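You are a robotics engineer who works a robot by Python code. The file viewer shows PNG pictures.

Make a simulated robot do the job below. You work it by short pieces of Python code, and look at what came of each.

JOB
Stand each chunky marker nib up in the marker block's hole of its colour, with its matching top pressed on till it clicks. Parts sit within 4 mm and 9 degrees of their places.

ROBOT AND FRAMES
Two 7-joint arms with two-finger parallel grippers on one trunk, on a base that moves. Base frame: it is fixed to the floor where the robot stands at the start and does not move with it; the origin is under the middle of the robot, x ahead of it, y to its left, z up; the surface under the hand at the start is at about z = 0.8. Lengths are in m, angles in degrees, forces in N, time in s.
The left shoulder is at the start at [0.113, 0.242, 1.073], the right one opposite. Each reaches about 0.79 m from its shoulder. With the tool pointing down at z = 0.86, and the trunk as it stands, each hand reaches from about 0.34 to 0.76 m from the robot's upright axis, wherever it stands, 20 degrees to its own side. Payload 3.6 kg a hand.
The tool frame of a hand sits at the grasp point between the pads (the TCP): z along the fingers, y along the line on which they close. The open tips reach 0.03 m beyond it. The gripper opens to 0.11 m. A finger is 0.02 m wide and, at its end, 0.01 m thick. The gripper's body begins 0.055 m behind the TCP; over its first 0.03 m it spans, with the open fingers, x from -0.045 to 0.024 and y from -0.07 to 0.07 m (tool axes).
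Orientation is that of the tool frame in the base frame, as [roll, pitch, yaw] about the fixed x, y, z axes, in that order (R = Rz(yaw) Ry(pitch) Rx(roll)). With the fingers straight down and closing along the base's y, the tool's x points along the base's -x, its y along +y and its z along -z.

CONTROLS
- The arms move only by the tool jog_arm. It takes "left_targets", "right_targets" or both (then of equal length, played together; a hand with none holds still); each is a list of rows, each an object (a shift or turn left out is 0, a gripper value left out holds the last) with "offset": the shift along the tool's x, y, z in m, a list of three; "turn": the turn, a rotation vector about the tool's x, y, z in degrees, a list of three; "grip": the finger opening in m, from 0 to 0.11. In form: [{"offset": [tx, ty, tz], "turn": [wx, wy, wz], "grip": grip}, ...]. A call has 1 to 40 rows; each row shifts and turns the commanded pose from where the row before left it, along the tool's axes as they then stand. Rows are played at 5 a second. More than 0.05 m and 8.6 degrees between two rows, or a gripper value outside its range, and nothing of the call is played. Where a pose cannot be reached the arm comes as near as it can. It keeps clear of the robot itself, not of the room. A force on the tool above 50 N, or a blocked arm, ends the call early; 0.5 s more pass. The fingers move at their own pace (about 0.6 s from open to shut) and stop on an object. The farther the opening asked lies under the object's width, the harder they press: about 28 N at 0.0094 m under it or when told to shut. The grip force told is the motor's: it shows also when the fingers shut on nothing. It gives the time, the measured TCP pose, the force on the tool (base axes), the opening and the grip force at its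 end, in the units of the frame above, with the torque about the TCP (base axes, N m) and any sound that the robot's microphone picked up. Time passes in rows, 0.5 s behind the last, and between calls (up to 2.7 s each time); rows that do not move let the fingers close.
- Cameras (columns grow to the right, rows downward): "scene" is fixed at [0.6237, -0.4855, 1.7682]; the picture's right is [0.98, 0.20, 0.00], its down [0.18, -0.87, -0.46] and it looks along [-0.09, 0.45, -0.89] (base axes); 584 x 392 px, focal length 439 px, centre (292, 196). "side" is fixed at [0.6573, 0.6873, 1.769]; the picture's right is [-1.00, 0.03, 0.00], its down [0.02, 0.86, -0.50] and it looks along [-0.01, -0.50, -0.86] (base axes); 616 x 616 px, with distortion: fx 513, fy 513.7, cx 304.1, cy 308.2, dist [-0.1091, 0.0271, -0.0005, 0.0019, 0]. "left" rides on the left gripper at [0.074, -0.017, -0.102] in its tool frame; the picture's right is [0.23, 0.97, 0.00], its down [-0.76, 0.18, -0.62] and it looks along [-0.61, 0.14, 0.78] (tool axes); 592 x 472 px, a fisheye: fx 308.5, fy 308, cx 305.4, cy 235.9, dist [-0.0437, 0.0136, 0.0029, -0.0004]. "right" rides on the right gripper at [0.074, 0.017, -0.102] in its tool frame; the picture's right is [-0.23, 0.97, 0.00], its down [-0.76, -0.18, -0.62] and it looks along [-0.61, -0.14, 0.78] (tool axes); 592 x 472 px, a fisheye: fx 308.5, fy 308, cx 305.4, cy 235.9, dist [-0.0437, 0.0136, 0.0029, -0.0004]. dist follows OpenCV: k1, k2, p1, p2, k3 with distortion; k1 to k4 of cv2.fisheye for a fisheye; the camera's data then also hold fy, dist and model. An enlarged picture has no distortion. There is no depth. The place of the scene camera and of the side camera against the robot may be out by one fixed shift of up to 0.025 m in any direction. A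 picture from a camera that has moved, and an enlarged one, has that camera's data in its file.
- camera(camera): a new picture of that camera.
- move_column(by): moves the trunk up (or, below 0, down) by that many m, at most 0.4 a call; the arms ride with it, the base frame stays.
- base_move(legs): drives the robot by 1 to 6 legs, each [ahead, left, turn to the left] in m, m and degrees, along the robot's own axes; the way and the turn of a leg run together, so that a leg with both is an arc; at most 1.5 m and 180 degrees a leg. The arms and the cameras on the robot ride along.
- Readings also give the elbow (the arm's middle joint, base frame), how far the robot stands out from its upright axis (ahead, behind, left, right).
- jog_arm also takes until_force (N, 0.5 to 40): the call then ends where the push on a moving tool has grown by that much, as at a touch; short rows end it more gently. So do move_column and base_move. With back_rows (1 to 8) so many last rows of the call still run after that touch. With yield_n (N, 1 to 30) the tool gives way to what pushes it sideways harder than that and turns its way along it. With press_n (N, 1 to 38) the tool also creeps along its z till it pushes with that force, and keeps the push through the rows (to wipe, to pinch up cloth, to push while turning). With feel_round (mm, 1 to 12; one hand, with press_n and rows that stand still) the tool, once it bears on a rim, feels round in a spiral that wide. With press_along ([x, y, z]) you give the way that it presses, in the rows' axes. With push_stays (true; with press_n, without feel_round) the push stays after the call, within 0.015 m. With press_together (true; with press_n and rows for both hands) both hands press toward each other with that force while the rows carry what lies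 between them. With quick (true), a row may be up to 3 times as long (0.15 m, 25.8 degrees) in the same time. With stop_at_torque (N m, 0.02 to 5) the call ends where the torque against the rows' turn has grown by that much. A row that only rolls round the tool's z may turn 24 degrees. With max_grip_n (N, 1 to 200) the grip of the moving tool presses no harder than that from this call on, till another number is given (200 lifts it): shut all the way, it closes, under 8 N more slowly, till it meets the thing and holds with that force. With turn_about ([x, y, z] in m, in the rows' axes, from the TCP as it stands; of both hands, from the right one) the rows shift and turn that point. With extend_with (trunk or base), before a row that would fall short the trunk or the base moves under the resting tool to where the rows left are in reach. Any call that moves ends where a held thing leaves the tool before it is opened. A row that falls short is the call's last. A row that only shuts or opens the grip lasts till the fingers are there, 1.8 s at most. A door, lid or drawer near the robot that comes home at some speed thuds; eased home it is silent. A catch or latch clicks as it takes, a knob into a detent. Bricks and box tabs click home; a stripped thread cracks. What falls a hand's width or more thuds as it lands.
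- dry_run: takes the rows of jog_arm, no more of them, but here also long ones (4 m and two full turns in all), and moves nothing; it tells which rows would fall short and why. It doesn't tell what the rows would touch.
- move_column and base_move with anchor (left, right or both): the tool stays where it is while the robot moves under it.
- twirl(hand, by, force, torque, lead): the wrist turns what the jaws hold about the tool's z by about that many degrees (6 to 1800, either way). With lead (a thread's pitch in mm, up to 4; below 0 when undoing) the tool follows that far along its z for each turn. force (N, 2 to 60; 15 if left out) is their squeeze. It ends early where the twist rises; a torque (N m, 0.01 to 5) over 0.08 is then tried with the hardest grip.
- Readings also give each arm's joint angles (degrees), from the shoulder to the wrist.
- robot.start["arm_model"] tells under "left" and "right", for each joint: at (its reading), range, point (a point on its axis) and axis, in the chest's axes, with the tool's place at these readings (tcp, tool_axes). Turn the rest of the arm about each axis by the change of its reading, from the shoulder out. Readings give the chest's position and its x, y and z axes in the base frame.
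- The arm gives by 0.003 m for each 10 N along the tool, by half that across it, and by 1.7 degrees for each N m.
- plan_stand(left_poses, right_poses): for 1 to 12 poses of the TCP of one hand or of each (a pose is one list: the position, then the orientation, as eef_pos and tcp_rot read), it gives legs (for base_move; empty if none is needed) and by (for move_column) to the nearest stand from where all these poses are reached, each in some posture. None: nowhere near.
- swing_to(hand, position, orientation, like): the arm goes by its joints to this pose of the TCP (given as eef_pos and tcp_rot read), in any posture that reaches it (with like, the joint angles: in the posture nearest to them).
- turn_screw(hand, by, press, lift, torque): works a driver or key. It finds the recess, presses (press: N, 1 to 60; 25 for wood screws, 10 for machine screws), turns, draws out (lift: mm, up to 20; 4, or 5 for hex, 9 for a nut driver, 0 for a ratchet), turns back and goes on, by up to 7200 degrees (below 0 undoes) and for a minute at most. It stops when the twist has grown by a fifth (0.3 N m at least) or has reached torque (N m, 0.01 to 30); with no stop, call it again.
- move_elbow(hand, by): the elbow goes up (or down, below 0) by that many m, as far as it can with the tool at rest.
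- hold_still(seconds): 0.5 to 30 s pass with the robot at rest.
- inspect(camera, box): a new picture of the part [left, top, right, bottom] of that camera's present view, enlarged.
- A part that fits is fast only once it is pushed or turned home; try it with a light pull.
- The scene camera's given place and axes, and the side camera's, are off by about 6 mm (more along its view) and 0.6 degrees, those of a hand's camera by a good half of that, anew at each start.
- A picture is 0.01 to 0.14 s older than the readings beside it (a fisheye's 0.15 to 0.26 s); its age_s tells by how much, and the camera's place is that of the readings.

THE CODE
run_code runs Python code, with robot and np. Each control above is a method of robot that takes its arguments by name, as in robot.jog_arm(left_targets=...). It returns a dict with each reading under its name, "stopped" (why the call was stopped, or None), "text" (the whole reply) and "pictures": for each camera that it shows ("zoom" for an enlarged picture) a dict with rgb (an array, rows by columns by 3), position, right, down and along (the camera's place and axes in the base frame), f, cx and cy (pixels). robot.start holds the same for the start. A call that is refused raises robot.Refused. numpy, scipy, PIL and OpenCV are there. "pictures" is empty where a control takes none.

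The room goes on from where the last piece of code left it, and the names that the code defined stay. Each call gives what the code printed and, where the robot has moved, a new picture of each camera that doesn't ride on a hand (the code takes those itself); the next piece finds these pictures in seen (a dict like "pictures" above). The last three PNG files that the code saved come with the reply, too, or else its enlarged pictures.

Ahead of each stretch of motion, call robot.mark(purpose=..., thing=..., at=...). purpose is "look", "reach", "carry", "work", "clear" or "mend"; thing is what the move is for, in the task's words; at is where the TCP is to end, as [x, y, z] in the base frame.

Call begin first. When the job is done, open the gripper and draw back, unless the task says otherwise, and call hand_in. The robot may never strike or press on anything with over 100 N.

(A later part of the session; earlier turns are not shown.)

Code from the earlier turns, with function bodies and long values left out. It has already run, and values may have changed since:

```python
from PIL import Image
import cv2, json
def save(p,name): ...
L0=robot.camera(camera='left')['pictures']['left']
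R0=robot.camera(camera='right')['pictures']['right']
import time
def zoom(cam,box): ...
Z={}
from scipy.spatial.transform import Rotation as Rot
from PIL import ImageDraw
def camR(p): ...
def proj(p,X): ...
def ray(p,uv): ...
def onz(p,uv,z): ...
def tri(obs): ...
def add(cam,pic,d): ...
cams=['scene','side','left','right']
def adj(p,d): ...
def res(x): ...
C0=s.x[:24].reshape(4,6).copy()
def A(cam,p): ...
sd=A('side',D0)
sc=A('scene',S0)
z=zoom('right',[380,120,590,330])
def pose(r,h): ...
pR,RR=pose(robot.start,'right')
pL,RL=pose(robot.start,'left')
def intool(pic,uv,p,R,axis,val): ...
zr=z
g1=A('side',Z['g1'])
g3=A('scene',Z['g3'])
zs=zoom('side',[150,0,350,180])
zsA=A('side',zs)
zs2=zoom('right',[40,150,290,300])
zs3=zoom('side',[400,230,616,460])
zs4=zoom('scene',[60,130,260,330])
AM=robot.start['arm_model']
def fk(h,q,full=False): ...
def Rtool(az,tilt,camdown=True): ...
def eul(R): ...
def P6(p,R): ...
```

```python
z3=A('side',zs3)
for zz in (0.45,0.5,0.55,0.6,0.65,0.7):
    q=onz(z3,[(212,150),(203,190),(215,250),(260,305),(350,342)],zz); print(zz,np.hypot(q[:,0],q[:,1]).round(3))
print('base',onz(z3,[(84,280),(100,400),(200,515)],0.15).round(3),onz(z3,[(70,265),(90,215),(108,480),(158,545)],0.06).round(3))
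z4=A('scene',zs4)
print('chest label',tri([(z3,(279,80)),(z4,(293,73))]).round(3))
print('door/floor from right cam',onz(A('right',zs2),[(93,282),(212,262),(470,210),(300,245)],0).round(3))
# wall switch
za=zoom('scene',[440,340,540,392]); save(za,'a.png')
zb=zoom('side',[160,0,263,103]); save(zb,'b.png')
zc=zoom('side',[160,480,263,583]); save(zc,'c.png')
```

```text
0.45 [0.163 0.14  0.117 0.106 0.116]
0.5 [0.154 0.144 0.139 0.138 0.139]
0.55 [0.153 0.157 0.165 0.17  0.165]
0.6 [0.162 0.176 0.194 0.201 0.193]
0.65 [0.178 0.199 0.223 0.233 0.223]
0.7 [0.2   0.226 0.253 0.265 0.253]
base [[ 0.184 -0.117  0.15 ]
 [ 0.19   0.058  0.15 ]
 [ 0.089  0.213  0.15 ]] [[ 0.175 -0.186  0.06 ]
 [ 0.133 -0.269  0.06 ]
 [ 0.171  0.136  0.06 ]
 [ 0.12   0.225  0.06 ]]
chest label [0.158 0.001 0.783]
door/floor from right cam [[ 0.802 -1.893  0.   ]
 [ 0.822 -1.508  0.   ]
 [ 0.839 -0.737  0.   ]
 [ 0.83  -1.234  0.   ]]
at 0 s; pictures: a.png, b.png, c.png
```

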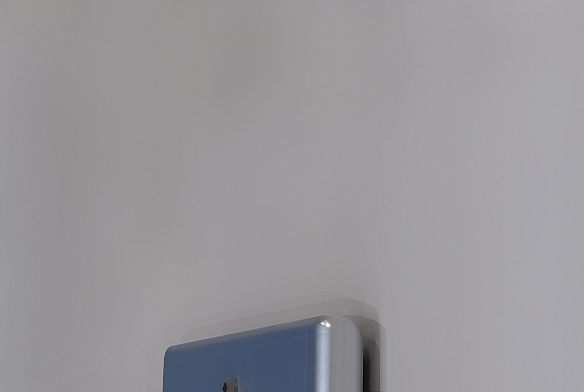

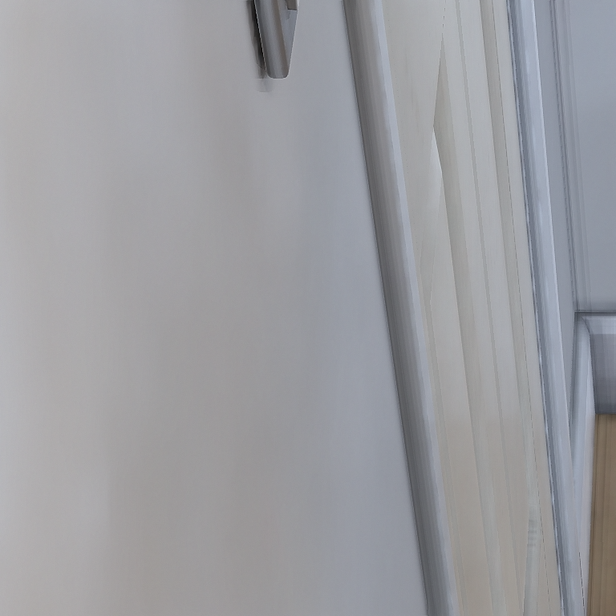

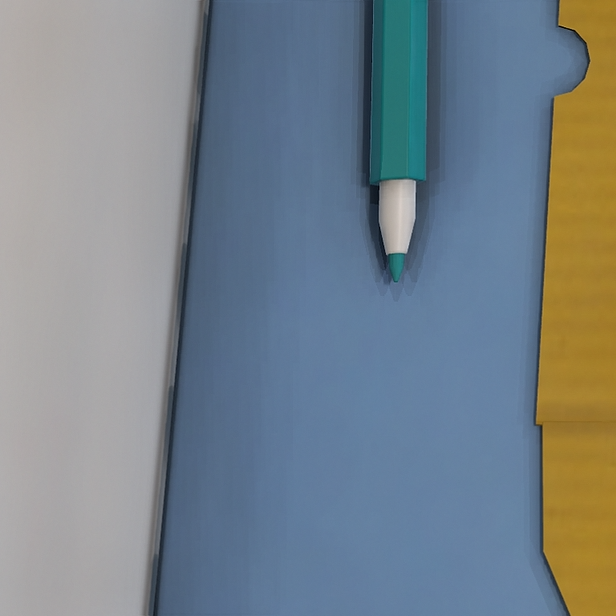

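```python
a_=A('scene',za); b_=A('side',zb)
sw=tri([(a_,(166,347)),(b_,(287,77))]); print(sw, proj(a_,sw),proj(b_,sw))
print('plate back edge / wall shadow line at same y',intool(b_,[(268,76),(262,70)],np.zeros(3),np.eye(3),1,sw[1]))
print(intool(a_,[(325,322),(362,325),(372,340)],np.zeros(3),np.eye(3),1,sw[1]))
zd=zoom('scene',[385,190,455,255]); save(zd,'a.png')
ze=zoom('side',[185,190,288,293]); save(ze,'b.png')
zf=zoom('scene',[380,330,470,392]); save(zf,'c.png')
```

```text
[ 0.82003048 -0.40707513  1.15603341] [[164.0008721  346.48675432]] [[286.00507618  76.67444892]]
plate back edge / wall shadow line at same y [[ 0.8268721  -0.40707513  1.15639919]
 [ 0.82876436 -0.40707513  1.15868142]]
[[ 0.82309035 -0.40707513  1.2324235 ]
 [ 0.82754117 -0.40707513  1.23818338]
 [ 0.83532966 -0.40707513  1.22402872]]
at 0 s; pictures: a.png, b.png, c.png
```

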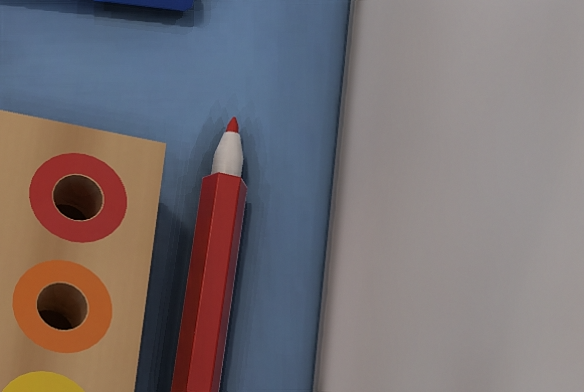

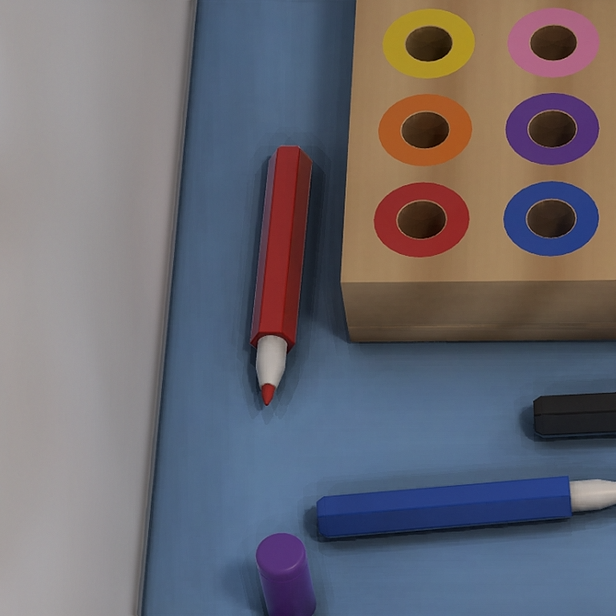

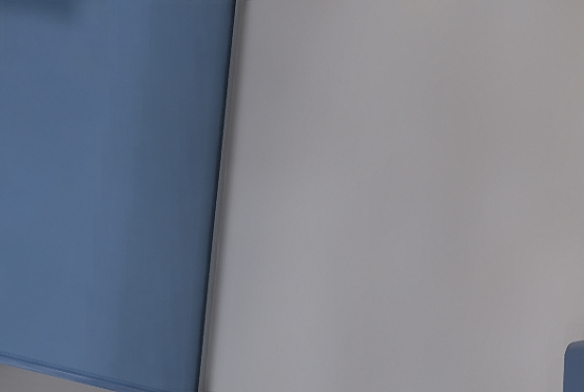

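```python
def rows_from(p0,R0,poses,grips=None):
    rows=[]; p=np.array(p0,float); R=R0.copy()
    for i,(p1,R1) in enumerate(poses):
        row={'offset':[float(v) for v in R.T@(np.array(p1)-p)],'turn':[float(v) for v in Rot.from_matrix(R.T@R1).as_rotvec(degrees=True)]}
        if grips is not None and grips[i] is not None: row['grip']=float(grips[i])
        rows.append(row); p=np.array(p1,float); R=R1
    return rows
r=robot.dry_run(right_targets=rows_from(pR,RR,[([0.52,-0.24,0.9],Rtool(180,35,False)),([0.52,-0.24,0.83],Rtool(180,35,False)),([0.52,-0.24,0.95],Rtool(180,35,False)),([0.73,-0.106,0.96],Rtool(0,55,True)),([0.73,-0.106,0.89],Rtool(0,55,True))]))
print({k:v for k,v in r.items() if k!='pictures'})
```

```text
{'stopped': None, 'text': 'right hand would fall short: row 1, 2, 3, 4 (row 1: joint 7 at its end (1 is at the shoulder); short by 0.089 m and 17.0 degrees; another posture of the arm reaches the last pose; with extend_with the robot looks for a place from which the rows are in reach)', 'right hand would fall short': 'row 1, 2, 3, 4 (row 1: joint 7 at its end (1 is at the shoulder); short by 0.089 m and 17.0 degrees; another posture of the arm reaches the last pose; with extend_with the robot looks for a place from which the rows are in reach)'}
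at 0 s; pictures: scene, side
```

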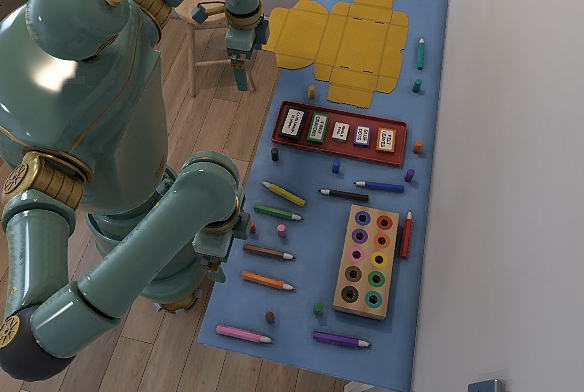

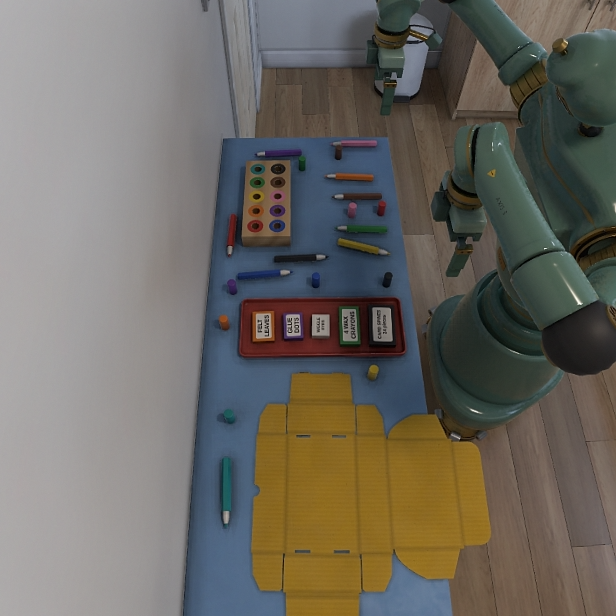

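```python
import os; print(os.cpu_count())
try:
    import numba; print('numba')
except Exception as e: print('no numba')
KIN={}
for h in ('left','right'):
    m=AM[h]; ax=np.array(m['axis'],float); ax/=np.linalg.norm(ax,axis=1,keepdims=True)
    K=np.array([[[0,-a[2],a[1]],[a[2],0,-a[0]],[-a[1],a[0],0]] for a in ax])
    KIN[h]=dict(ax=ax,K=K,K2=K@K,pt=np.array(m['point']),at=np.radians(m['at']),rng=np.radians(m['range']),tcp=np.array(m['tcp']),T=Rot.from_matrix(np.array(m['tool_axes']).T).as_matrix())
def bfk(h,Q):
    k=KIN[h]; N=len(Q); R=np.tile(np.eye(3),(N,1,1)); t=np.zeros((N,3)); P=np.zeros((N,7,3)); Ax=np.zeros((N,7,3)); d=Q-k['at']
    s=np.sin(d); c=1-np.cos(d)
    for i in range(7):
        P[:,i]=R@k['pt'][i]+t; Ax[:,i]=R@k['ax'][i]
        Ri=np.eye(3)+s[:,i,None,None]*k['K'][i]+c[:,i,None,None]*k['K2'][i]
        R=R@Ri; t=P[:,i]-R@k['pt'][i]
    return R@k['tcp']+t, R@k['T'], P, Ax
def jac(p,P,Ax): return np.concatenate([np.cross(Ax,p[:,None]-P),Ax*0.2],2).transpose(0,2,1)
def err(p,R,pt,Rt): return np.concatenate([pt-p,0.2*Rot.from_matrix(Rt@R.transpose(0,2,1)).as_rotvec()],1)
def bik(h,Q,pt,Rt,it=60,lim=True):
    Q=Q.copy(); lo,hi=KIN[h]['rng'].T
    for i in range(it):
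        p,R,P,Ax=bfk(h,Q); e=err(p,R,pt,Rt); J=jac(p,P,Ax)
        lam=1e-4+0.05*(e**2).sum(1)
        dq=(J.transpose(0,2,1)@np.linalg.solve(J@J.transpose(0,2,1)+lam[:,None,None]*np.eye(6),e[:,:,None]))[:,:,0]
        dq*=np.minimum(1,0.4/np.maximum(np.abs(dq).max(1),1e-9))[:,None]
        Q+=dq
        if lim: Q=np.clip(Q,lo,hi)
    p,R,P,Ax=bfk(h,Q); return Q,np.linalg.norm(err(p,R,pt,Rt),axis=1),P
CH0p=np.array([0.0944,0.0006,1.0783]); CH0R=Rot.from_euler('y',np.arcsin(0.2618)).as_matrix()
def chest(st):
    Rz=Rot.from_euler('z',st[2],degrees=True).as_matrix(); return Rz@CH0p+np.array([st[0],st[1],st[3] if len(st)>3 else 0]), Rz@CH0R
rng=np.random.default_rng(0)
def sols(h,st,p,R,N=300):
    cp,cR=chest(st); lo,hi=KIN[h]['rng'].T
    Q=rng.uniform(lo,hi,(N,7)); Q[:,0]=rng.uniform(np.radians(20),hi[0],N); Q[:,2]=rng.uniform(lo[2],0.3,N)
    Q,e,P=bik(h,Q,cR.T@(np.array(p)-cp),cR.T@R); ok=e<3e-4
    return np.degrees(Q[ok]), P[ok]@cR.T+cp
def margin(h,Qd):
    lo,hi=np.degrees(KIN[h]['rng']).T; return np.minimum(Qd-lo,hi-Qd).min(-1)
def show(h,st,p,R,label=''):
    Qd,P=sols(h,st,p,R); out=label
    sg=1 if h=='left' else -1
    for b in (1,-1):
        m=(np.sign(Qd[:,5])==b)&(P[:,3,2]>0.93)&(Qd[:,2]<20)
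        if m.any():
            q=Qd[m]; E=P[m,3]; i=np.argmax(margin(h,q)); out+=f"\n    j6{'+' if b>0 else '-'} n={m.sum()} marg {margin(h,q)[i]:.0f} q={q[i].round().astype(int).tolist()} elbow {E[i].round(2).tolist()} ez[{E[:,2].min():.2f},{E[:,2].max():.2f}]"
    print(out)
t0=time.time()
for st in [(0.1,-0.05,0)]:
  for h in ('right',):
    for cd in (True,False):
        show(h,st,[0.52,-0.24,0.83],Rtool(180,35,not cd),f'{h} pick orange placecamdown={cd}')
        show(h,st,[0.73,-0.106,0.89],Rtool(0,55,cd),f'{h} place orange camdown={cd}')
        show(h,st,[0.52,-0.317,0.85],Rtool(0,0,cd),f'{h} cap camdown={cd}')
print(time.time()-t0)
```

```text
2
no numba
right pick orange placecamdown=True
    j6+ n=81 marg 13 q=[112, 38, -115, 101, -92, 106, -159] elbow [0.48, -0.46, 1.09] ez[0.94,1.18]
    j6- n=50 marg 10 q=[104, 40, -105, 101, 154, -114, 96] elbow [0.47, -0.47, 1.06] ez[0.96,1.17]
right place orange camdown=True
    j6+ n=58 marg 7 q=[134, 4, -140, 105, -155, 65, -69] elbow [0.5, -0.29, 1.21] ez[0.96,1.23]
    j6- n=62 marg 39 q=[107, 21, -105, 105, 58, -91, 126] elbow [0.51, -0.38, 1.07] ez[0.93,1.23]
right cap camdown=True
    j6+ n=47 marg 15 q=[134, 59, -131, 129, -112, 82, -139] elbow [0.38, -0.55, 1.14] ez[0.96,1.26]
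    j6- n=68 marg 15 q=[135, 59, -132, 129, 115, -81, 88] elbow [0.38, -0.55, 1.15] ez[0.93,1.26]
right pick orange placecamdown=False
    j6+ n=90 marg 43 q=[103, 40, -104, 101, -102, 115, 20] elbow [0.47, -0.47, 1.06] ez[0.94,1.18]
    j6- n=40 marg 10 q=[106, 39, -108, 101, 154, -112, -86] elbow [0.47, -0.47, 1.07] ez[0.96,1.17]
right place orange camdown=False
    j6+ n=47 marg 8 q=[133, 5, -138, 105, -156, 66, 109] elbow [0.5, -0.3, 1.2] ez[0.94,1.23]
    j6- n=78 marg 39 q=[109, 21, -108, 105, 58, -90, -53] elbow [0.51, -0.38, 1.08] ez[0.93,1.23]
right cap camdown=False
    j6+ n=88 marg 15 q=[134, 59, -131, 129, -112, 82, 41] elbow [0.38, -0.55, 1.14] ez[0.94,1.26]
    j6- n=61 marg 15 q=[130, 61, -126, 129, 115, -85, -91] elbow [0.38, -0.55, 1.13] ez[0.94,1.26]
0.9864392280578613
at 0 s; pictures: none, as the robot has not moved
```

```python
Z['r_or']=zoom('right',[285,75,385,175]); save(Z['r_or'],'a.png')
Z['l_cap']=zoom('left',[195,95,275,175]); save(Z['l_cap'],'b.png')
Z['r_cap']=zoom('right',[385,45,475,135]); save(Z['r_cap'],'c.png')
for k in ['r_or','l_cap','r_cap']: print(k,Z[k]['f'],Z[k]['cx'],Z[k]['cy'],Z[k]['rgb'].shape,Z[k]['along'])
```

```text
r_or 1480.5 131.1 889.5 (592, 592, 3) [ 0.6061 -0.1412 -0.7827]
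l_cap 1825.1 763.1 959.6 (592, 592, 3) [ 0.6063  0.1445 -0.782 ]
r_cap 1188.4 -315.6 1008.6 (592, 592, 3) [ 0.6061 -0.1412 -0.7827]
at 0 s; pictures: a.png, b.png, c.png
```

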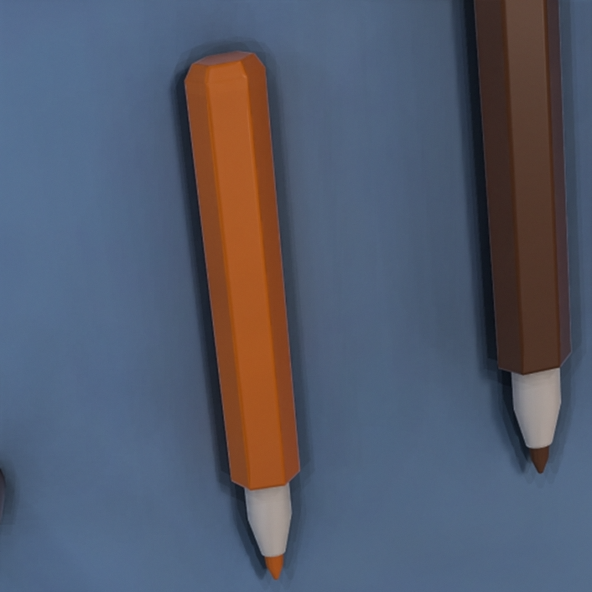

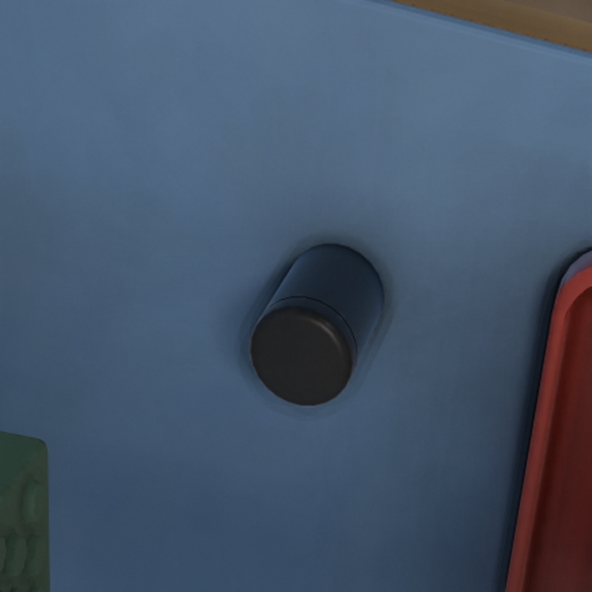

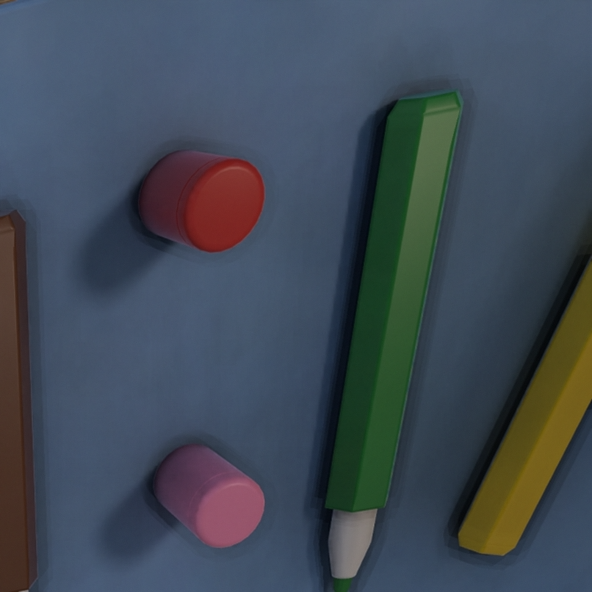

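```python
ro=A('right',Z['r_or'])
q=onz(ro,[(231,480),(300,471),(245,489),(290,484),(248,520),(292,514),(262,554),(285,552),(277,580),(185,80),(266,68),(191,64),(254,53)],0.812)
u=(q[0]+q[1])/2-(q[9]+q[10])/2; u/=np.linalg.norm(u); v=np.cross([0,0,1],u); o=(q[11]+q[12])/2
print(np.c_[(q-o)@u,(q-o)@v].round(4))
COL=['teal','green','yellow','orange','red','black','brown','pink','purple','blue']
# world parameters
W={}
W['zt']=np.array([0.804]); W['blk']=np.array([0.706,-0.150,np.radians(-0.75)])
W['bdim']=np.array([0.041,0.05,0.045,0.019,0.011*5,0.119])   # height, dx, dy, ring R, half x, half y
W['mdim']=np.array([0.009,0.095,0.125,0.006]) # corner radius, barrel length, total length, neck radius
W['cdim']=np.array([0.0095,0.036])
mk0={'pink':((0.419,-0.362),(0.5435,-0.3596)),'purple':((0.619,-0.326),(0.7437,-0.325)),'orange':((0.4415,-0.2359),(0.5658,-0.2436)),'brown':((0.4275,-0.1722),(0.5519,-0.1737)),'green':((0.4265,-0.069),(0.5503,-0.0762)),'yellow':((0.5432,-0.0369),(0.426,0.0021)),'black':((0.6908,0.0091),(0.5671,0.0057)),'blue':((0.7719,0.053),(0.6484,0.0443)),'red':((0.7894,-0.124),(0.7933,0.0025)),'teal':((0.7804,0.4509),(0.7766,0.5756))}
ra=A('right',Z['r_a']); print(onz(ra,[(156,76),(246,317),(334,414),(389,553)],0.812))
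bb=onz(ra,[(156,78),(334,416)],0.812); mk0['pink']=(bb[0,:2],mk0['pink'][1]); mk0['purple']=(bb[1,:2],mk0['purple'][1])
for c,(b,n) in mk0.items():
    b=np.array(b); n=np.array(n); d=n-b; W['m_'+c]=np.r_[n-0.1245*d/np.linalg.norm(d),np.arctan2(d[1],d[0])]
for c,xy in {'green':(0.6199,-0.2783),'brown':(0.5254,-0.317),'pink':(0.5058,-0.1204),'red':(0.4349,-0.1255),'black':(0.4453,0.0797),'blue':(0.5998,0.075),'purple':(0.7807,0.0864),'orange':(0.794,0.1732),'yellow':(0.4986,0.2959),'teal':(0.7752,0.3754)}.items(): W['c_'+c]=np.array(xy)
for i,c in enumerate(['scene','side']): W['cam_'+c]=C0[i].copy()
W['cam_left']=np.zeros(6); W['cam_right']=np.zeros(6)   # in the camera's own axes
def Rz(a): c,s=np.cos(a),np.sin(a); return np.array([[c,-s,0],[s,c,0],[0,0,1.]])
def hole(W,c):
    i=COL.index(c); b=W['blk']; d=W['bdim']
    return np.array([b[0],b[1],W['zt'][0]+d[0]])+Rz(b[2])@np.array([(0.5-i//5)*d[1],(i%5-2)*d[2],0])
TH=np.linspace(0,2*np.pi,48,endpoint=False); CIR=np.c_[np.cos(TH),np.sin(TH),0*TH]
HEX=np.c_[np.cos(np.arange(6)*np.pi/3),np.sin(np.arange(6)*np.pi/3),np.zeros(6)]
EZ=np.array([0,0,1.])
def mframe(W,c):
    m=W['m_'+c]
    if len(m)==3:
        n=np.array([np.cos(m[2]),np.sin(m[2]),0]); s=np.cross(EZ,n)
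        return np.array([m[0],m[1],W['zt'][0]+W['mdim'][0]*0.8660]), np.stack([s,np.cross(n,s),n],1)
    return m[:3],Rot.from_rotvec(m[3:6]).as_matrix()
def verts(W,part):
    k,c=part
    if k=='ring': return hole(W,c)+CIR*W['bdim'][3]
    if k=='block':
        b=W['blk']; d=W['bdim']; V=np.array([[sx*d[4],sy*d[5],z] for sx in(-1,1) for sy in(-1,1) for z in(0,d[0])]); return V@Rz(b[2]).T+[b[0],b[1],W['zt'][0]]
    if k=='cap':
        r,hh=W['cdim']; m=W['c_'+c]; o=np.array([m[0],m[1],W['zt'][0] if len(m)==2 else m[2]])
        return o+np.concatenate([CIR*r,CIR*r+EZ*(hh-0.002),CIR*(r-0.0006)+EZ*(hh-0.0006),CIR*(r-0.002)+EZ*hh])
    o,R=mframe(W,c); rc,lb,lt,rn=W['mdim']
    if k=='barrel': V=np.concatenate([HEX*(rc-0.002),HEX*rc+EZ*0.003,HEX*rc+EZ*lb])
    if k=='neck': V=np.concatenate([CIR[::2]*rn+EZ*lb,CIR[::2]*rn+EZ*(lb+0.009),CIR[::2]*0.0034+EZ*(lt-0.009)])
    return V@R.T+o
def cadj(W,cam,p):
    d=W['cam_'+cam]
    if cam in('scene','side'): return adj(p,d)
    Rc=camR(p).T; return adj(p,np.r_[Rc@d[:3],Rc@d[3:]])
for h,p0 in (('left',L0),('right',R0)):
    Rc=camR(p0); d=C0[cams.index(h)]; W['cam_'+h]=np.r_[Rc@d[:3],Rc@d[3:]]
def zoom_at(cam,P,rad,base=None,minpx=0):
    """enlarge round world point P"""
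    b=cadj(W,cam,base); uv=proj(b,np.array(P)+rad*np.array([[1,0,0],[-1,0,0],[0,1,0],[0,-1,0],[0,0,1],[0,0,-1]])); Hh,Ww=base['rgb'].shape[:2]
    lo=uv.min(0); hi=uv.max(0); c=(lo+hi)/2; s=np.maximum((hi-lo)/2,minpx/2)
    box=[max(0,c[0]-s[0]),max(0,c[1]-s[1]),min(Ww,c[0]+s[0]),min(Hh,c[1]+s[1])]
    return zoom(cam,np.round(box))
from scipy.spatial import ConvexHull
from scipy.ndimage import map_coordinates, gaussian_filter
def outline(W,cam,p,part,step=5):
    q=cadj(W,cam,p); V=verts(W,part); c=(V-q['position'])@camR(q).T
    if (c[:,2]<0.02).any(): return None
    hv=ConvexHull(c[:,:2]/c[:,2:]).vertices; I=[];J=[];T=[]; uv=proj(q,V); acc=0
    for a,b in zip(hv,np.roll(hv,-1)):
        L=np.linalg.norm(uv[a]-uv[b])
        if L>5000: return None
        while acc<L: I.append(a);J.append(b);T.append(acc/L); acc+=step
        acc-=L
    I,J,T=np.array(I),np.array(J),np.array(T)
    X=V[I]*(1-T)[:,None]+V[J]*T[:,None]; u=proj(q,X); t=proj(q,X+1e-3*(V[J]-V[I]))-u; t/=np.linalg.norm(t,axis=1,keepdims=True)
    return I,J,T,X,u,np.c_[t[:,1],-t[:,0]]
def draw(W,cam,p,parts,name,scale=1,extra=None):
    im=Image.fromarray(p['rgb']); im=im.resize((im.width*scale,im.height*scale),Image.LANCZOS); d=ImageDraw.Draw(im)
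    for part in parts:
        o=outline(W,cam,p,part,step=6)
        if o is None: continue
        for u in o[4]: x,y=(u+0.5)*scale-0.5; d.ellipse([x-.6,y-.6,x+.6,y+.6],fill=(255,255,0))
    if extra is not None:
        for u in np.atleast_2d(extra): x,y=(u+0.5)*scale-0.5; d.ellipse([x-1.5,y-1.5,x+1.5,y+1.5],fill=(255,0,255))
    if name: im.save(name)
    return im
ALL=[('ring',c) for c in COL]+[('cap',c) for c in COL]+[('barrel',c) for c in COL]+[('neck',c) for c in COL]+[('block',0)]
draw(W,'right',Z['r_or'],ALL,'a.png'); draw(W,'side',Z['side_block'],ALL,'b.png'); draw(W,'side',Z['side_m'],ALL,'c.png')
```

```text
[[ 0.0946 -0.0085]
 [ 0.0948  0.0091]
 [ 0.0975 -0.0052]
 [ 0.0979  0.0063]
 [ 0.1061 -0.0053]
 [ 0.1061  0.0061]
 [ 0.1161 -0.0026]
 [ 0.1164  0.0034]
 [ 0.1242  0.0006]
 [ 0.0029 -0.0085]
 [ 0.0032  0.0091]
 [ 0.     -0.0068]
 [-0.      0.0068]]
[[ 0.42150428 -0.3583132   0.812     ]
 [ 0.54436695 -0.36047234  0.812     ]
 [ 0.6187571  -0.33067569  0.812     ]
 [ 0.74520331 -0.32532357  0.812     ]]
at 0 s; pictures: a.png, b.png, c.png
```

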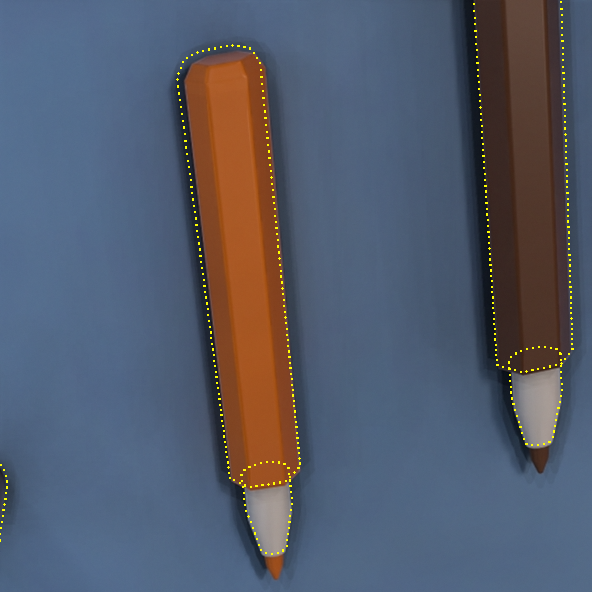

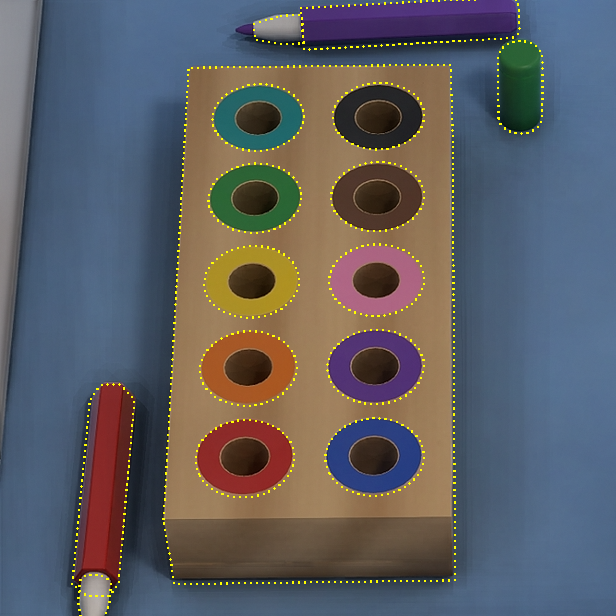

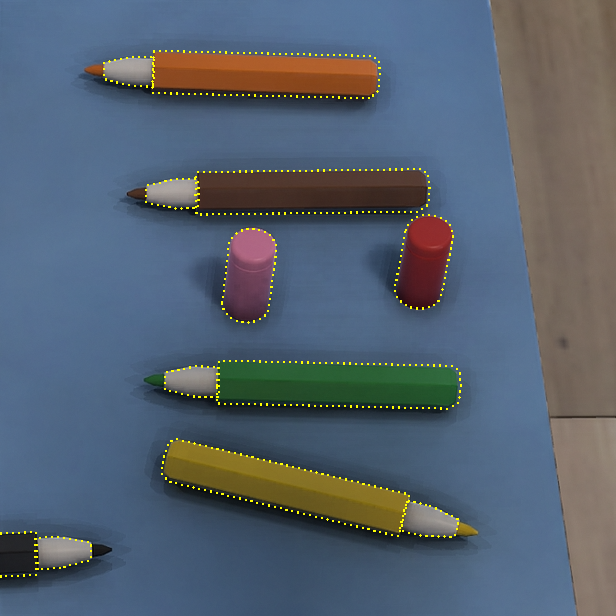

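```python
from matplotlib.path import Path as MPath
```

```text
Traceback (most recent call last):
  File "code17", line 2, in <module>
    from matplotlib.path import Path as MPath
ModuleNotFoundError: No module named 'matplotlib'
at 0 s; pictures: none, as the robot has not moved
```

```python
def gboxes(w):
    B=[((-0.0235,-0.0645,-0.075),(0.0235,0.0645,-0.052)),((-0.024,-0.061,-0.106),(0.024,0.061,-0.075)),((-0.045,-0.03,-0.112),(-0.02,0.03,-0.064)),((-0.037,-0.037,-0.16),(0.037,0.037,-0.106))]
    for s in (1,-1):
        for (x,t,z0,z1) in ((0.0102,0.0102,0.0,0.030),(0.011,0.0145,-0.046,0.0),(0.013,0.018,-0.058,-0.046)):
            a,b=sorted((s*w/2,s*(w/2+t))); B.append(((-x,a,z0),(x,b,z1)))
    return np.array(B)
def ray_hits(o,X,B,pad=0.0):
    d=X-o; d=np.where(np.abs(d)<1e-9,1e-9,d); hit=np.zeros(len(X),bool)
    for lo,hi in B:
        t0=(lo-pad-o)/d; t1=(hi+pad-o)/d; tn=np.minimum(t0,t1).max(1); tf=np.maximum(t0,t1).min(1); hit|=(tn<tf)&(tf>0)&(tn<0.999)
    return hit
ARM=np.array([((-0.06,-0.06,-0.27),(0.06,0.06,-0.16)),((0.035,-0.035,-0.15),(0.105,0.035,-0.095))])
def lab(p):
    if 'lab' not in p:
        L=cv2.cvtColor(p['rgb'].astype(np.float32)/255,cv2.COLOR_RGB2Lab); p['lab']=cv2.GaussianBlur(L,(0,0),0.9).astype(np.float16)
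    return p['lab'].astype(np.float32)
def assoc(W,view,parts,rad,allparts=None,step=5):
    cam,p,hands=view['cam'],view['pic'],view['hands']; q=cadj(W,cam,p); L=lab(p); Hh,Ww=L.shape[:2]; out=[]
    hulls={}
    for part in (allparts or parts):
        if part[0]=='ring': continue
        V=verts(W,part); uv=proj(q,V)
        if (((V-q['position'])@q['along'])<0.02).any() or uv[:,0].max()<0 or uv[:,0].min()>Ww or uv[:,1].max()<0 or uv[:,1].min()>Hh: continue
        hulls[part]=ConvexHull(V).equations
    for part in parts:
        V=verts(W,part); uv=proj(q,V)
        if uv[:,0].max()<0 or uv[:,0].min()>Ww or uv[:,1].max()<0 or uv[:,1].min()>Hh: continue
        o=outline(W,cam,p,part,step)
        if o is None: continue
        I,J,T,X,u,n=o; ok=(u[:,0]>rad+3)&(u[:,0]<Ww-rad-4)&(u[:,1]>rad+3)&(u[:,1]<Hh-rad-4)
        for h,(tp,tR,w) in hands.items():
            oo=tR.T@(q['position']-tp); XX=(X-tp)@tR; B=gboxes(w)
            ok&=~ray_hits(oo,XX,B[:4],0.003)&~ray_hits(oo,XX,B[4:],view.get('pad',0.003))
            if h!=cam: ok&=~ray_hits(oo,XX,ARM,0.005)
        for k,E in hulls.items():
            if k==part or (k[0]=='block' and (part[0]=='ring' or X[:,2].min()>W['zt'][0]+0.045)): continue
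            same=k[1]==part[1] and k[0]in('barrel','neck') and part[0] in('barrel','neck')
            pad=0.0006 if same else (0.0 if k[0]=='block' else 0.0015)
            d=X-q['position']; den=d@E[:,:3].T; num=-(E[:,:3]@q['position']+E[:,3]-pad)[None]; den=np.where(np.abs(den)<1e-12,1e-12,den); t=num/den
            tn=np.where(den<0,t,-9).max(1); tf=np.where(den>0,t,9).min(1); ok&=~((tn<tf)&(tn<1.0))
        if not ok.any(): continue
        I,J,T,u,n=I[ok],J[ok],T[ok],u[ok],n[ok]; s=np.arange(-rad-1,rad+1.01,0.5); tt=np.c_[-n[:,1],n[:,0]]
        prof=0
        for off in (-1.5,0,1.5):
            pts=u[:,None]+n[:,None]*s[None,:,None]+tt[:,None]*off-0.5*(p.get('model') is None)
            prof=prof+np.stack([map_coordinates(L[:,:,ch],[pts[...,1],pts[...,0]],order=1) for ch in range(3)],-1)/3
        wl=1.0 if (part[0]=='neck' or part[1]=='black') else 0.35
        g=np.linalg.norm((prof[:,2:]-prof[:,:-2])*np.array([wl,1,1]),axis=-1); ss=s[1:-1]
        k=np.argmax(g*np.exp(-0.5*(ss/(1.5*rad))**2),1); good=(k>0)&(k<len(ss)-1); k=np.clip(k,1,len(ss)-2); ar=np.arange(len(k))
        a,b,c=g[ar,k-1],g[ar,k],g[ar,k+1]; sub=np.clip(0.5*(a-c)/np.minimum(a-2*b+c,-1e-6),-1,1)*0.5; good&=b>1.8
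        if good.sum()>=3: out.append(dict(view=view,part=part,I=I[good],J=J[good],T=T[good],n=n[good],u=(u+n*(ss[k]+sub)[:,None])[good]))
    return out
def eres(W,AS):
    r=[]; cq={}; cv={}
    for a in AS:
        v=a['view']; key=id(v)
        if key not in cq:
            q=cadj(W,v['cam'],v['pic'])
            if v.get('dk') in W: q=adj(q,W[v['dk']])
            cq[key]=q
        if a['part'] not in cv: cv[a['part']]=verts(W,a['part'])
        V=cv[a['part']]; X=V[a['I']]*(1-a['T'])[:,None]+V[a['J']]*a['T'][:,None]
        r.append(((proj(cq[key],X)-a['u'])*a['n']).sum(1)*(1.0 if a['part'][0]=='ring' else 0.5))
    return np.concatenate(r)
def solve(W,AS,keys,prior=None,iters=4,wt=0.3):
    W={k:v.copy() for k,v in W.items()}; idx=[(k,i) for k in keys for i in range(len(W[k]))]
    def pr(W): return prior(W) if prior else np.zeros(0)
    for it in range(iters):
        r=eres(W,AS); w=wt/np.sqrt(1+(r/0.5)**2); p0=pr(W); Jm=np.zeros((len(r)+len(p0),len(idx)))
        for j,(k,i) in enumerate(idx):
            W[k][i]+=1e-5; Jm[:len(r),j]=(eres(W,AS)-r)/1e-5*w; Jm[len(r):,j]=(pr(W)-p0)/1e-5; W[k][i]-=1e-5
        Hs=Jm.T@Jm+np.eye(len(idx))*1e2; dx=-np.linalg.solve(Hs,Jm.T@np.r_[r*w,p0])
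        for j,(k,i) in enumerate(idx): W[k][i]+=dx[j]
    r=eres(W,AS); sdv=np.sqrt(np.diag(np.linalg.inv(Hs))); SD={}
    for j,(k,i) in enumerate(idx): SD.setdefault(k,[]).append(sdv[j])
    return W,r,SD
def hands_of(r): return {h:pose(r,h)+(r[h+'_gripper_width'],) for h in('left','right')}
H0=hands_of(robot.start); VIEWS=[]
def addview(cam,box,hands,lst):
    v=dict(cam=cam,pic=zoom(cam,box),hands=hands); lst.append(v); return v
for b in ([215,150,318,253],[310,165,413,268],[290,125,393,228],[215,225,330,340],[300,255,410,385],[190,400,310,535],[225,120,328,223]): addview('side',b,H0,VIEWS)
for b in ([320,200,420,267],[315,255,415,322],[240,175,340,242],[235,235,335,302],[205,300,305,367],[295,295,395,362],[310,140,430,220],[260,80,380,170],[370,30,470,100]): addview('scene',b,H0,VIEWS)
for b in ([200,80,300,180],[285,55,405,185],[385,45,515,150],[265,190,365,285],[330,205,470,290],[480,50,570,200]): addview('right',b,H0,VIEWS)
for b in ([195,95,275,175],[110,100,195,190],[30,95,120,190],[165,205,245,300],[365,180,420,235]): addview('left',b,H0,VIEWS)
def prior0(W):
    r=[]; sh=(W['cam_scene'][:3]+W['cam_side'][:3])/2
    r+=list(sh/0.012)+list((W['cam_scene'][:3]-W['cam_side'][:3])/0.006)+list(W['cam_scene'][3:]/0.007)+list(W['cam_side'][3:]/0.007)
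    for h in('left','right'): r+=list(W['cam_'+h][:3]/0.002)+list(W['cam_'+h][3:]/0.004)
    return np.array(r)
t0=time.time(); W1=W
for rad in (9,4):
    AS=[a for v in VIEWS for a in assoc(W1,v,ALL,rad,step=7)]
    W1,r,SD=solve(W1,AS,list(W1.keys()),prior0,iters=2); print(len(r),np.median(np.abs(r)),time.time()-t0)
for k in W1: print(k,W1[k].round(4),np.round(SD[k],4))
```

```text
6998 0.14500521092896673 4.315720319747925
6922 0.12783711678194698 7.62718939781189
zt [0.8075] [0.0022]
blk [ 0.7057 -0.1492 -0.0123] [0.0023 0.0017 0.0024]
bdim [0.0396 0.0496 0.0447 0.0183 0.0544 0.1187] [0.0003 0.0003 0.0002 0.0001 0.0003 0.0006]
mdim [0.0086 0.0941 0.1238 0.0057] [0.0001 0.0005 0.0006 0.0001]
cdim [0.009  0.0366] [0.0001 0.0004]
m_pink [ 0.4209 -0.3587 -0.0059] [0.0018 0.0021 0.0047]
m_purple [ 0.6202 -0.3293  0.0391] [0.0021 0.0021 0.006 ]
m_orange [ 0.4426 -0.2343 -0.0716] [0.0017 0.0017 0.0051]
m_brown [ 0.4281 -0.1726 -0.0068] [0.0017 0.0016 0.005 ]
m_green [ 0.427  -0.069  -0.0571] [0.0017 0.0015 0.0049]
m_yellow [ 0.5426 -0.0369  2.8242] [0.0019 0.0016 0.0052]
m_black [ 0.6897  0.0103 -3.1062] [0.0023 0.0018 0.008 ]
m_blue [ 0.7702  0.0544 -3.065 ] [0.0026 0.0019 0.0096]
m_red [ 0.7876 -0.1207  1.5357] [0.0026 0.0019 0.0061]
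m_teal [0.7784 0.4516 1.6029] [0.0028 0.0029 0.0081]
c_green [ 0.6199 -0.2776] [0.0021 0.0019]
c_brown [ 0.5251 -0.3159] [0.0019 0.002 ]
c_pink [ 0.5055 -0.1199] [0.0018 0.0016]
c_red [ 0.4347 -0.1249] [0.0016 0.0016]
c_black [0.4433 0.0776] [0.0017 0.0016]
c_blue [0.5992 0.0756] [0.002  0.0017]
c_purple [0.7797 0.0882] [0.0026 0.002 ]
c_orange [0.7928 0.1751] [0.0027 0.0022]
c_yellow [0.4959 0.294 ] [0.0019 0.0023]
c_teal [0.7739 0.3758] [0.0028 0.0027]
cam_scene [-0.0096 -0.0074 -0.0078 -0.0015  0.0035  0.0065] [0.0031 0.0028 0.0035 0.0021 0.0025 0.0023]
cam_side [-0.0085 -0.0047 -0.0117  0.0035  0.0072 -0.0021] [0.003  0.0036 0.0037 0.0014 0.0017 0.0023]
cam_left [-0.0002 -0.0014  0.0007  0.0008 -0.0042  0.004 ] [0.0017 0.0016 0.0015 0.0027 0.0022 0.002 ]
cam_right [ 0.0007  0.0016 -0.0009 -0.0012  0.0021 -0.003 ] [0.0016 0.0016 0.0015 0.0024 0.0023 0.0021]
at 0 s; pictures: 066_zoom.png, 067_zoom.png, 068_zoom.png
```

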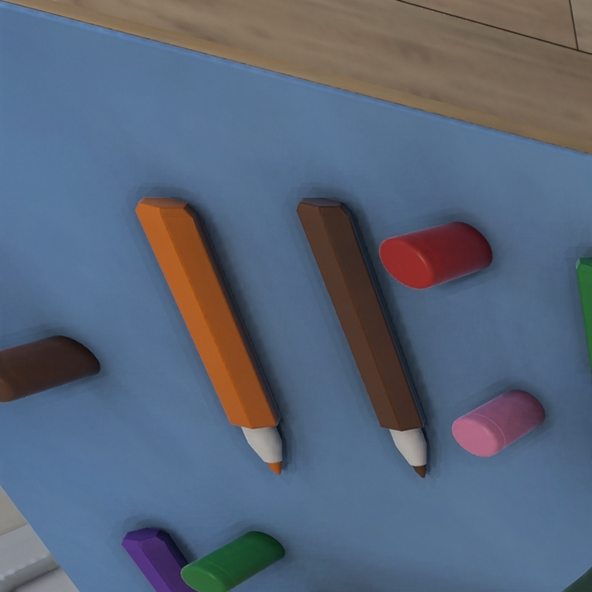

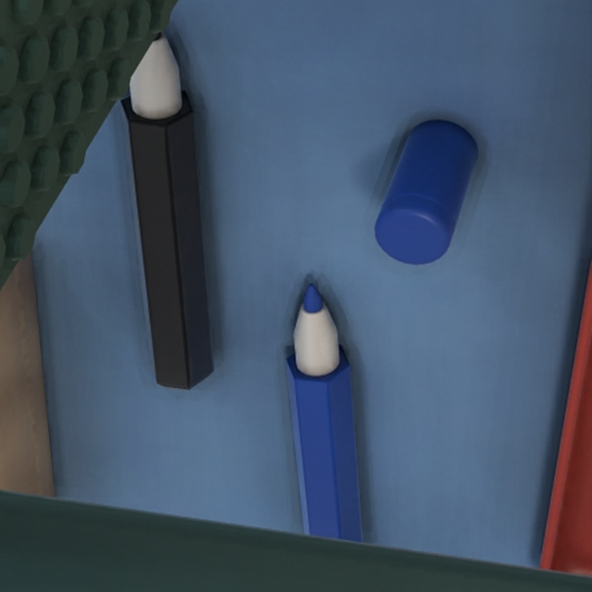

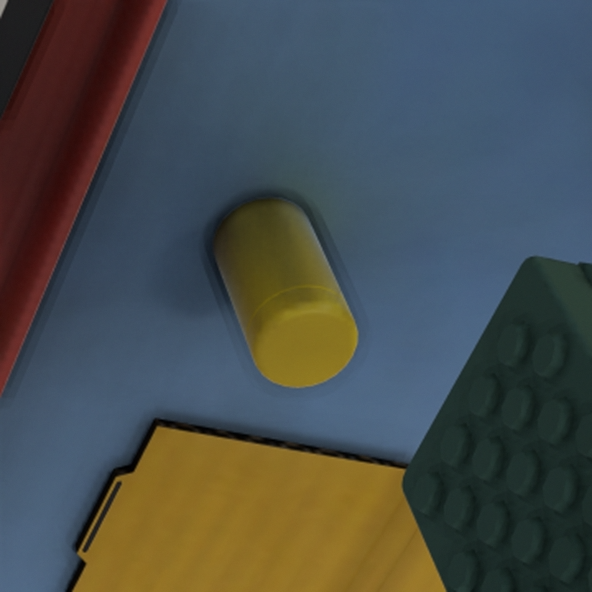

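```python
W=W1
Z['rf1']=zoom('right',[405,130,515,255]); Z['rf2']=zoom('right',[110,180,235,305])
Z['lf1']=zoom('left',[395,195,515,330]); Z['lf2']=zoom('left',[85,145,210,285])
def drawbox(p,cam,tp,tR,B,name):
    q=cadj(W,cam,p); im=Image.fromarray(p['rgb']); d=ImageDraw.Draw(im)
    for lo,hi in B:
        V=np.array([[x,y,z] for x in(lo[0],hi[0]) for y in(lo[1],hi[1]) for z in(lo[2],hi[2])]); 
        for i in range(8):
            for j in range(i):
                if bin(i^j).count('1')==1:
                    X=(V[i]+np.linspace(0,1,12)[:,None]*(V[j]-V[i]))@tR.T+tp
                    if (((X-q['position'])@q['along'])>0.005).all(): d.line([tuple(u) for u in proj(q,X)],fill=(255,255,0))
    if name: im.save(name)
    return im
def side_by_side(ims,name):
    ims=[Image.fromarray(i['rgb']) if isinstance(i,dict) else i for i in ims]
    o=Image.new('RGB',(sum(i.width for i in ims),max(i.height for i in ims))); x=0
    for i in ims: o.paste(i,(x,0)); x+=i.width
    o.save(name)
B=gboxes(0.11)[[4,7]]
side_by_side([drawbox(Z['rf2'],'right',pR,RR,B,None),drawbox(Z['rf1'],'right',pR,RR,B,None)],'a.png')
side_by_side([drawbox(Z['lf2'],'left',pL,RL,B,None),drawbox(Z['lf1'],'left',pL,RL,B,None)],'b.png')
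side_by_side([drawbox(Z['g1'],'side',pR,RR,gboxes(0.11),None),drawbox(Z['g3'],'scene',pL,RL,gboxes(0.11),None)],'c.png')
```

```text
at 0 s; pictures: a.png, b.png, c.png
```

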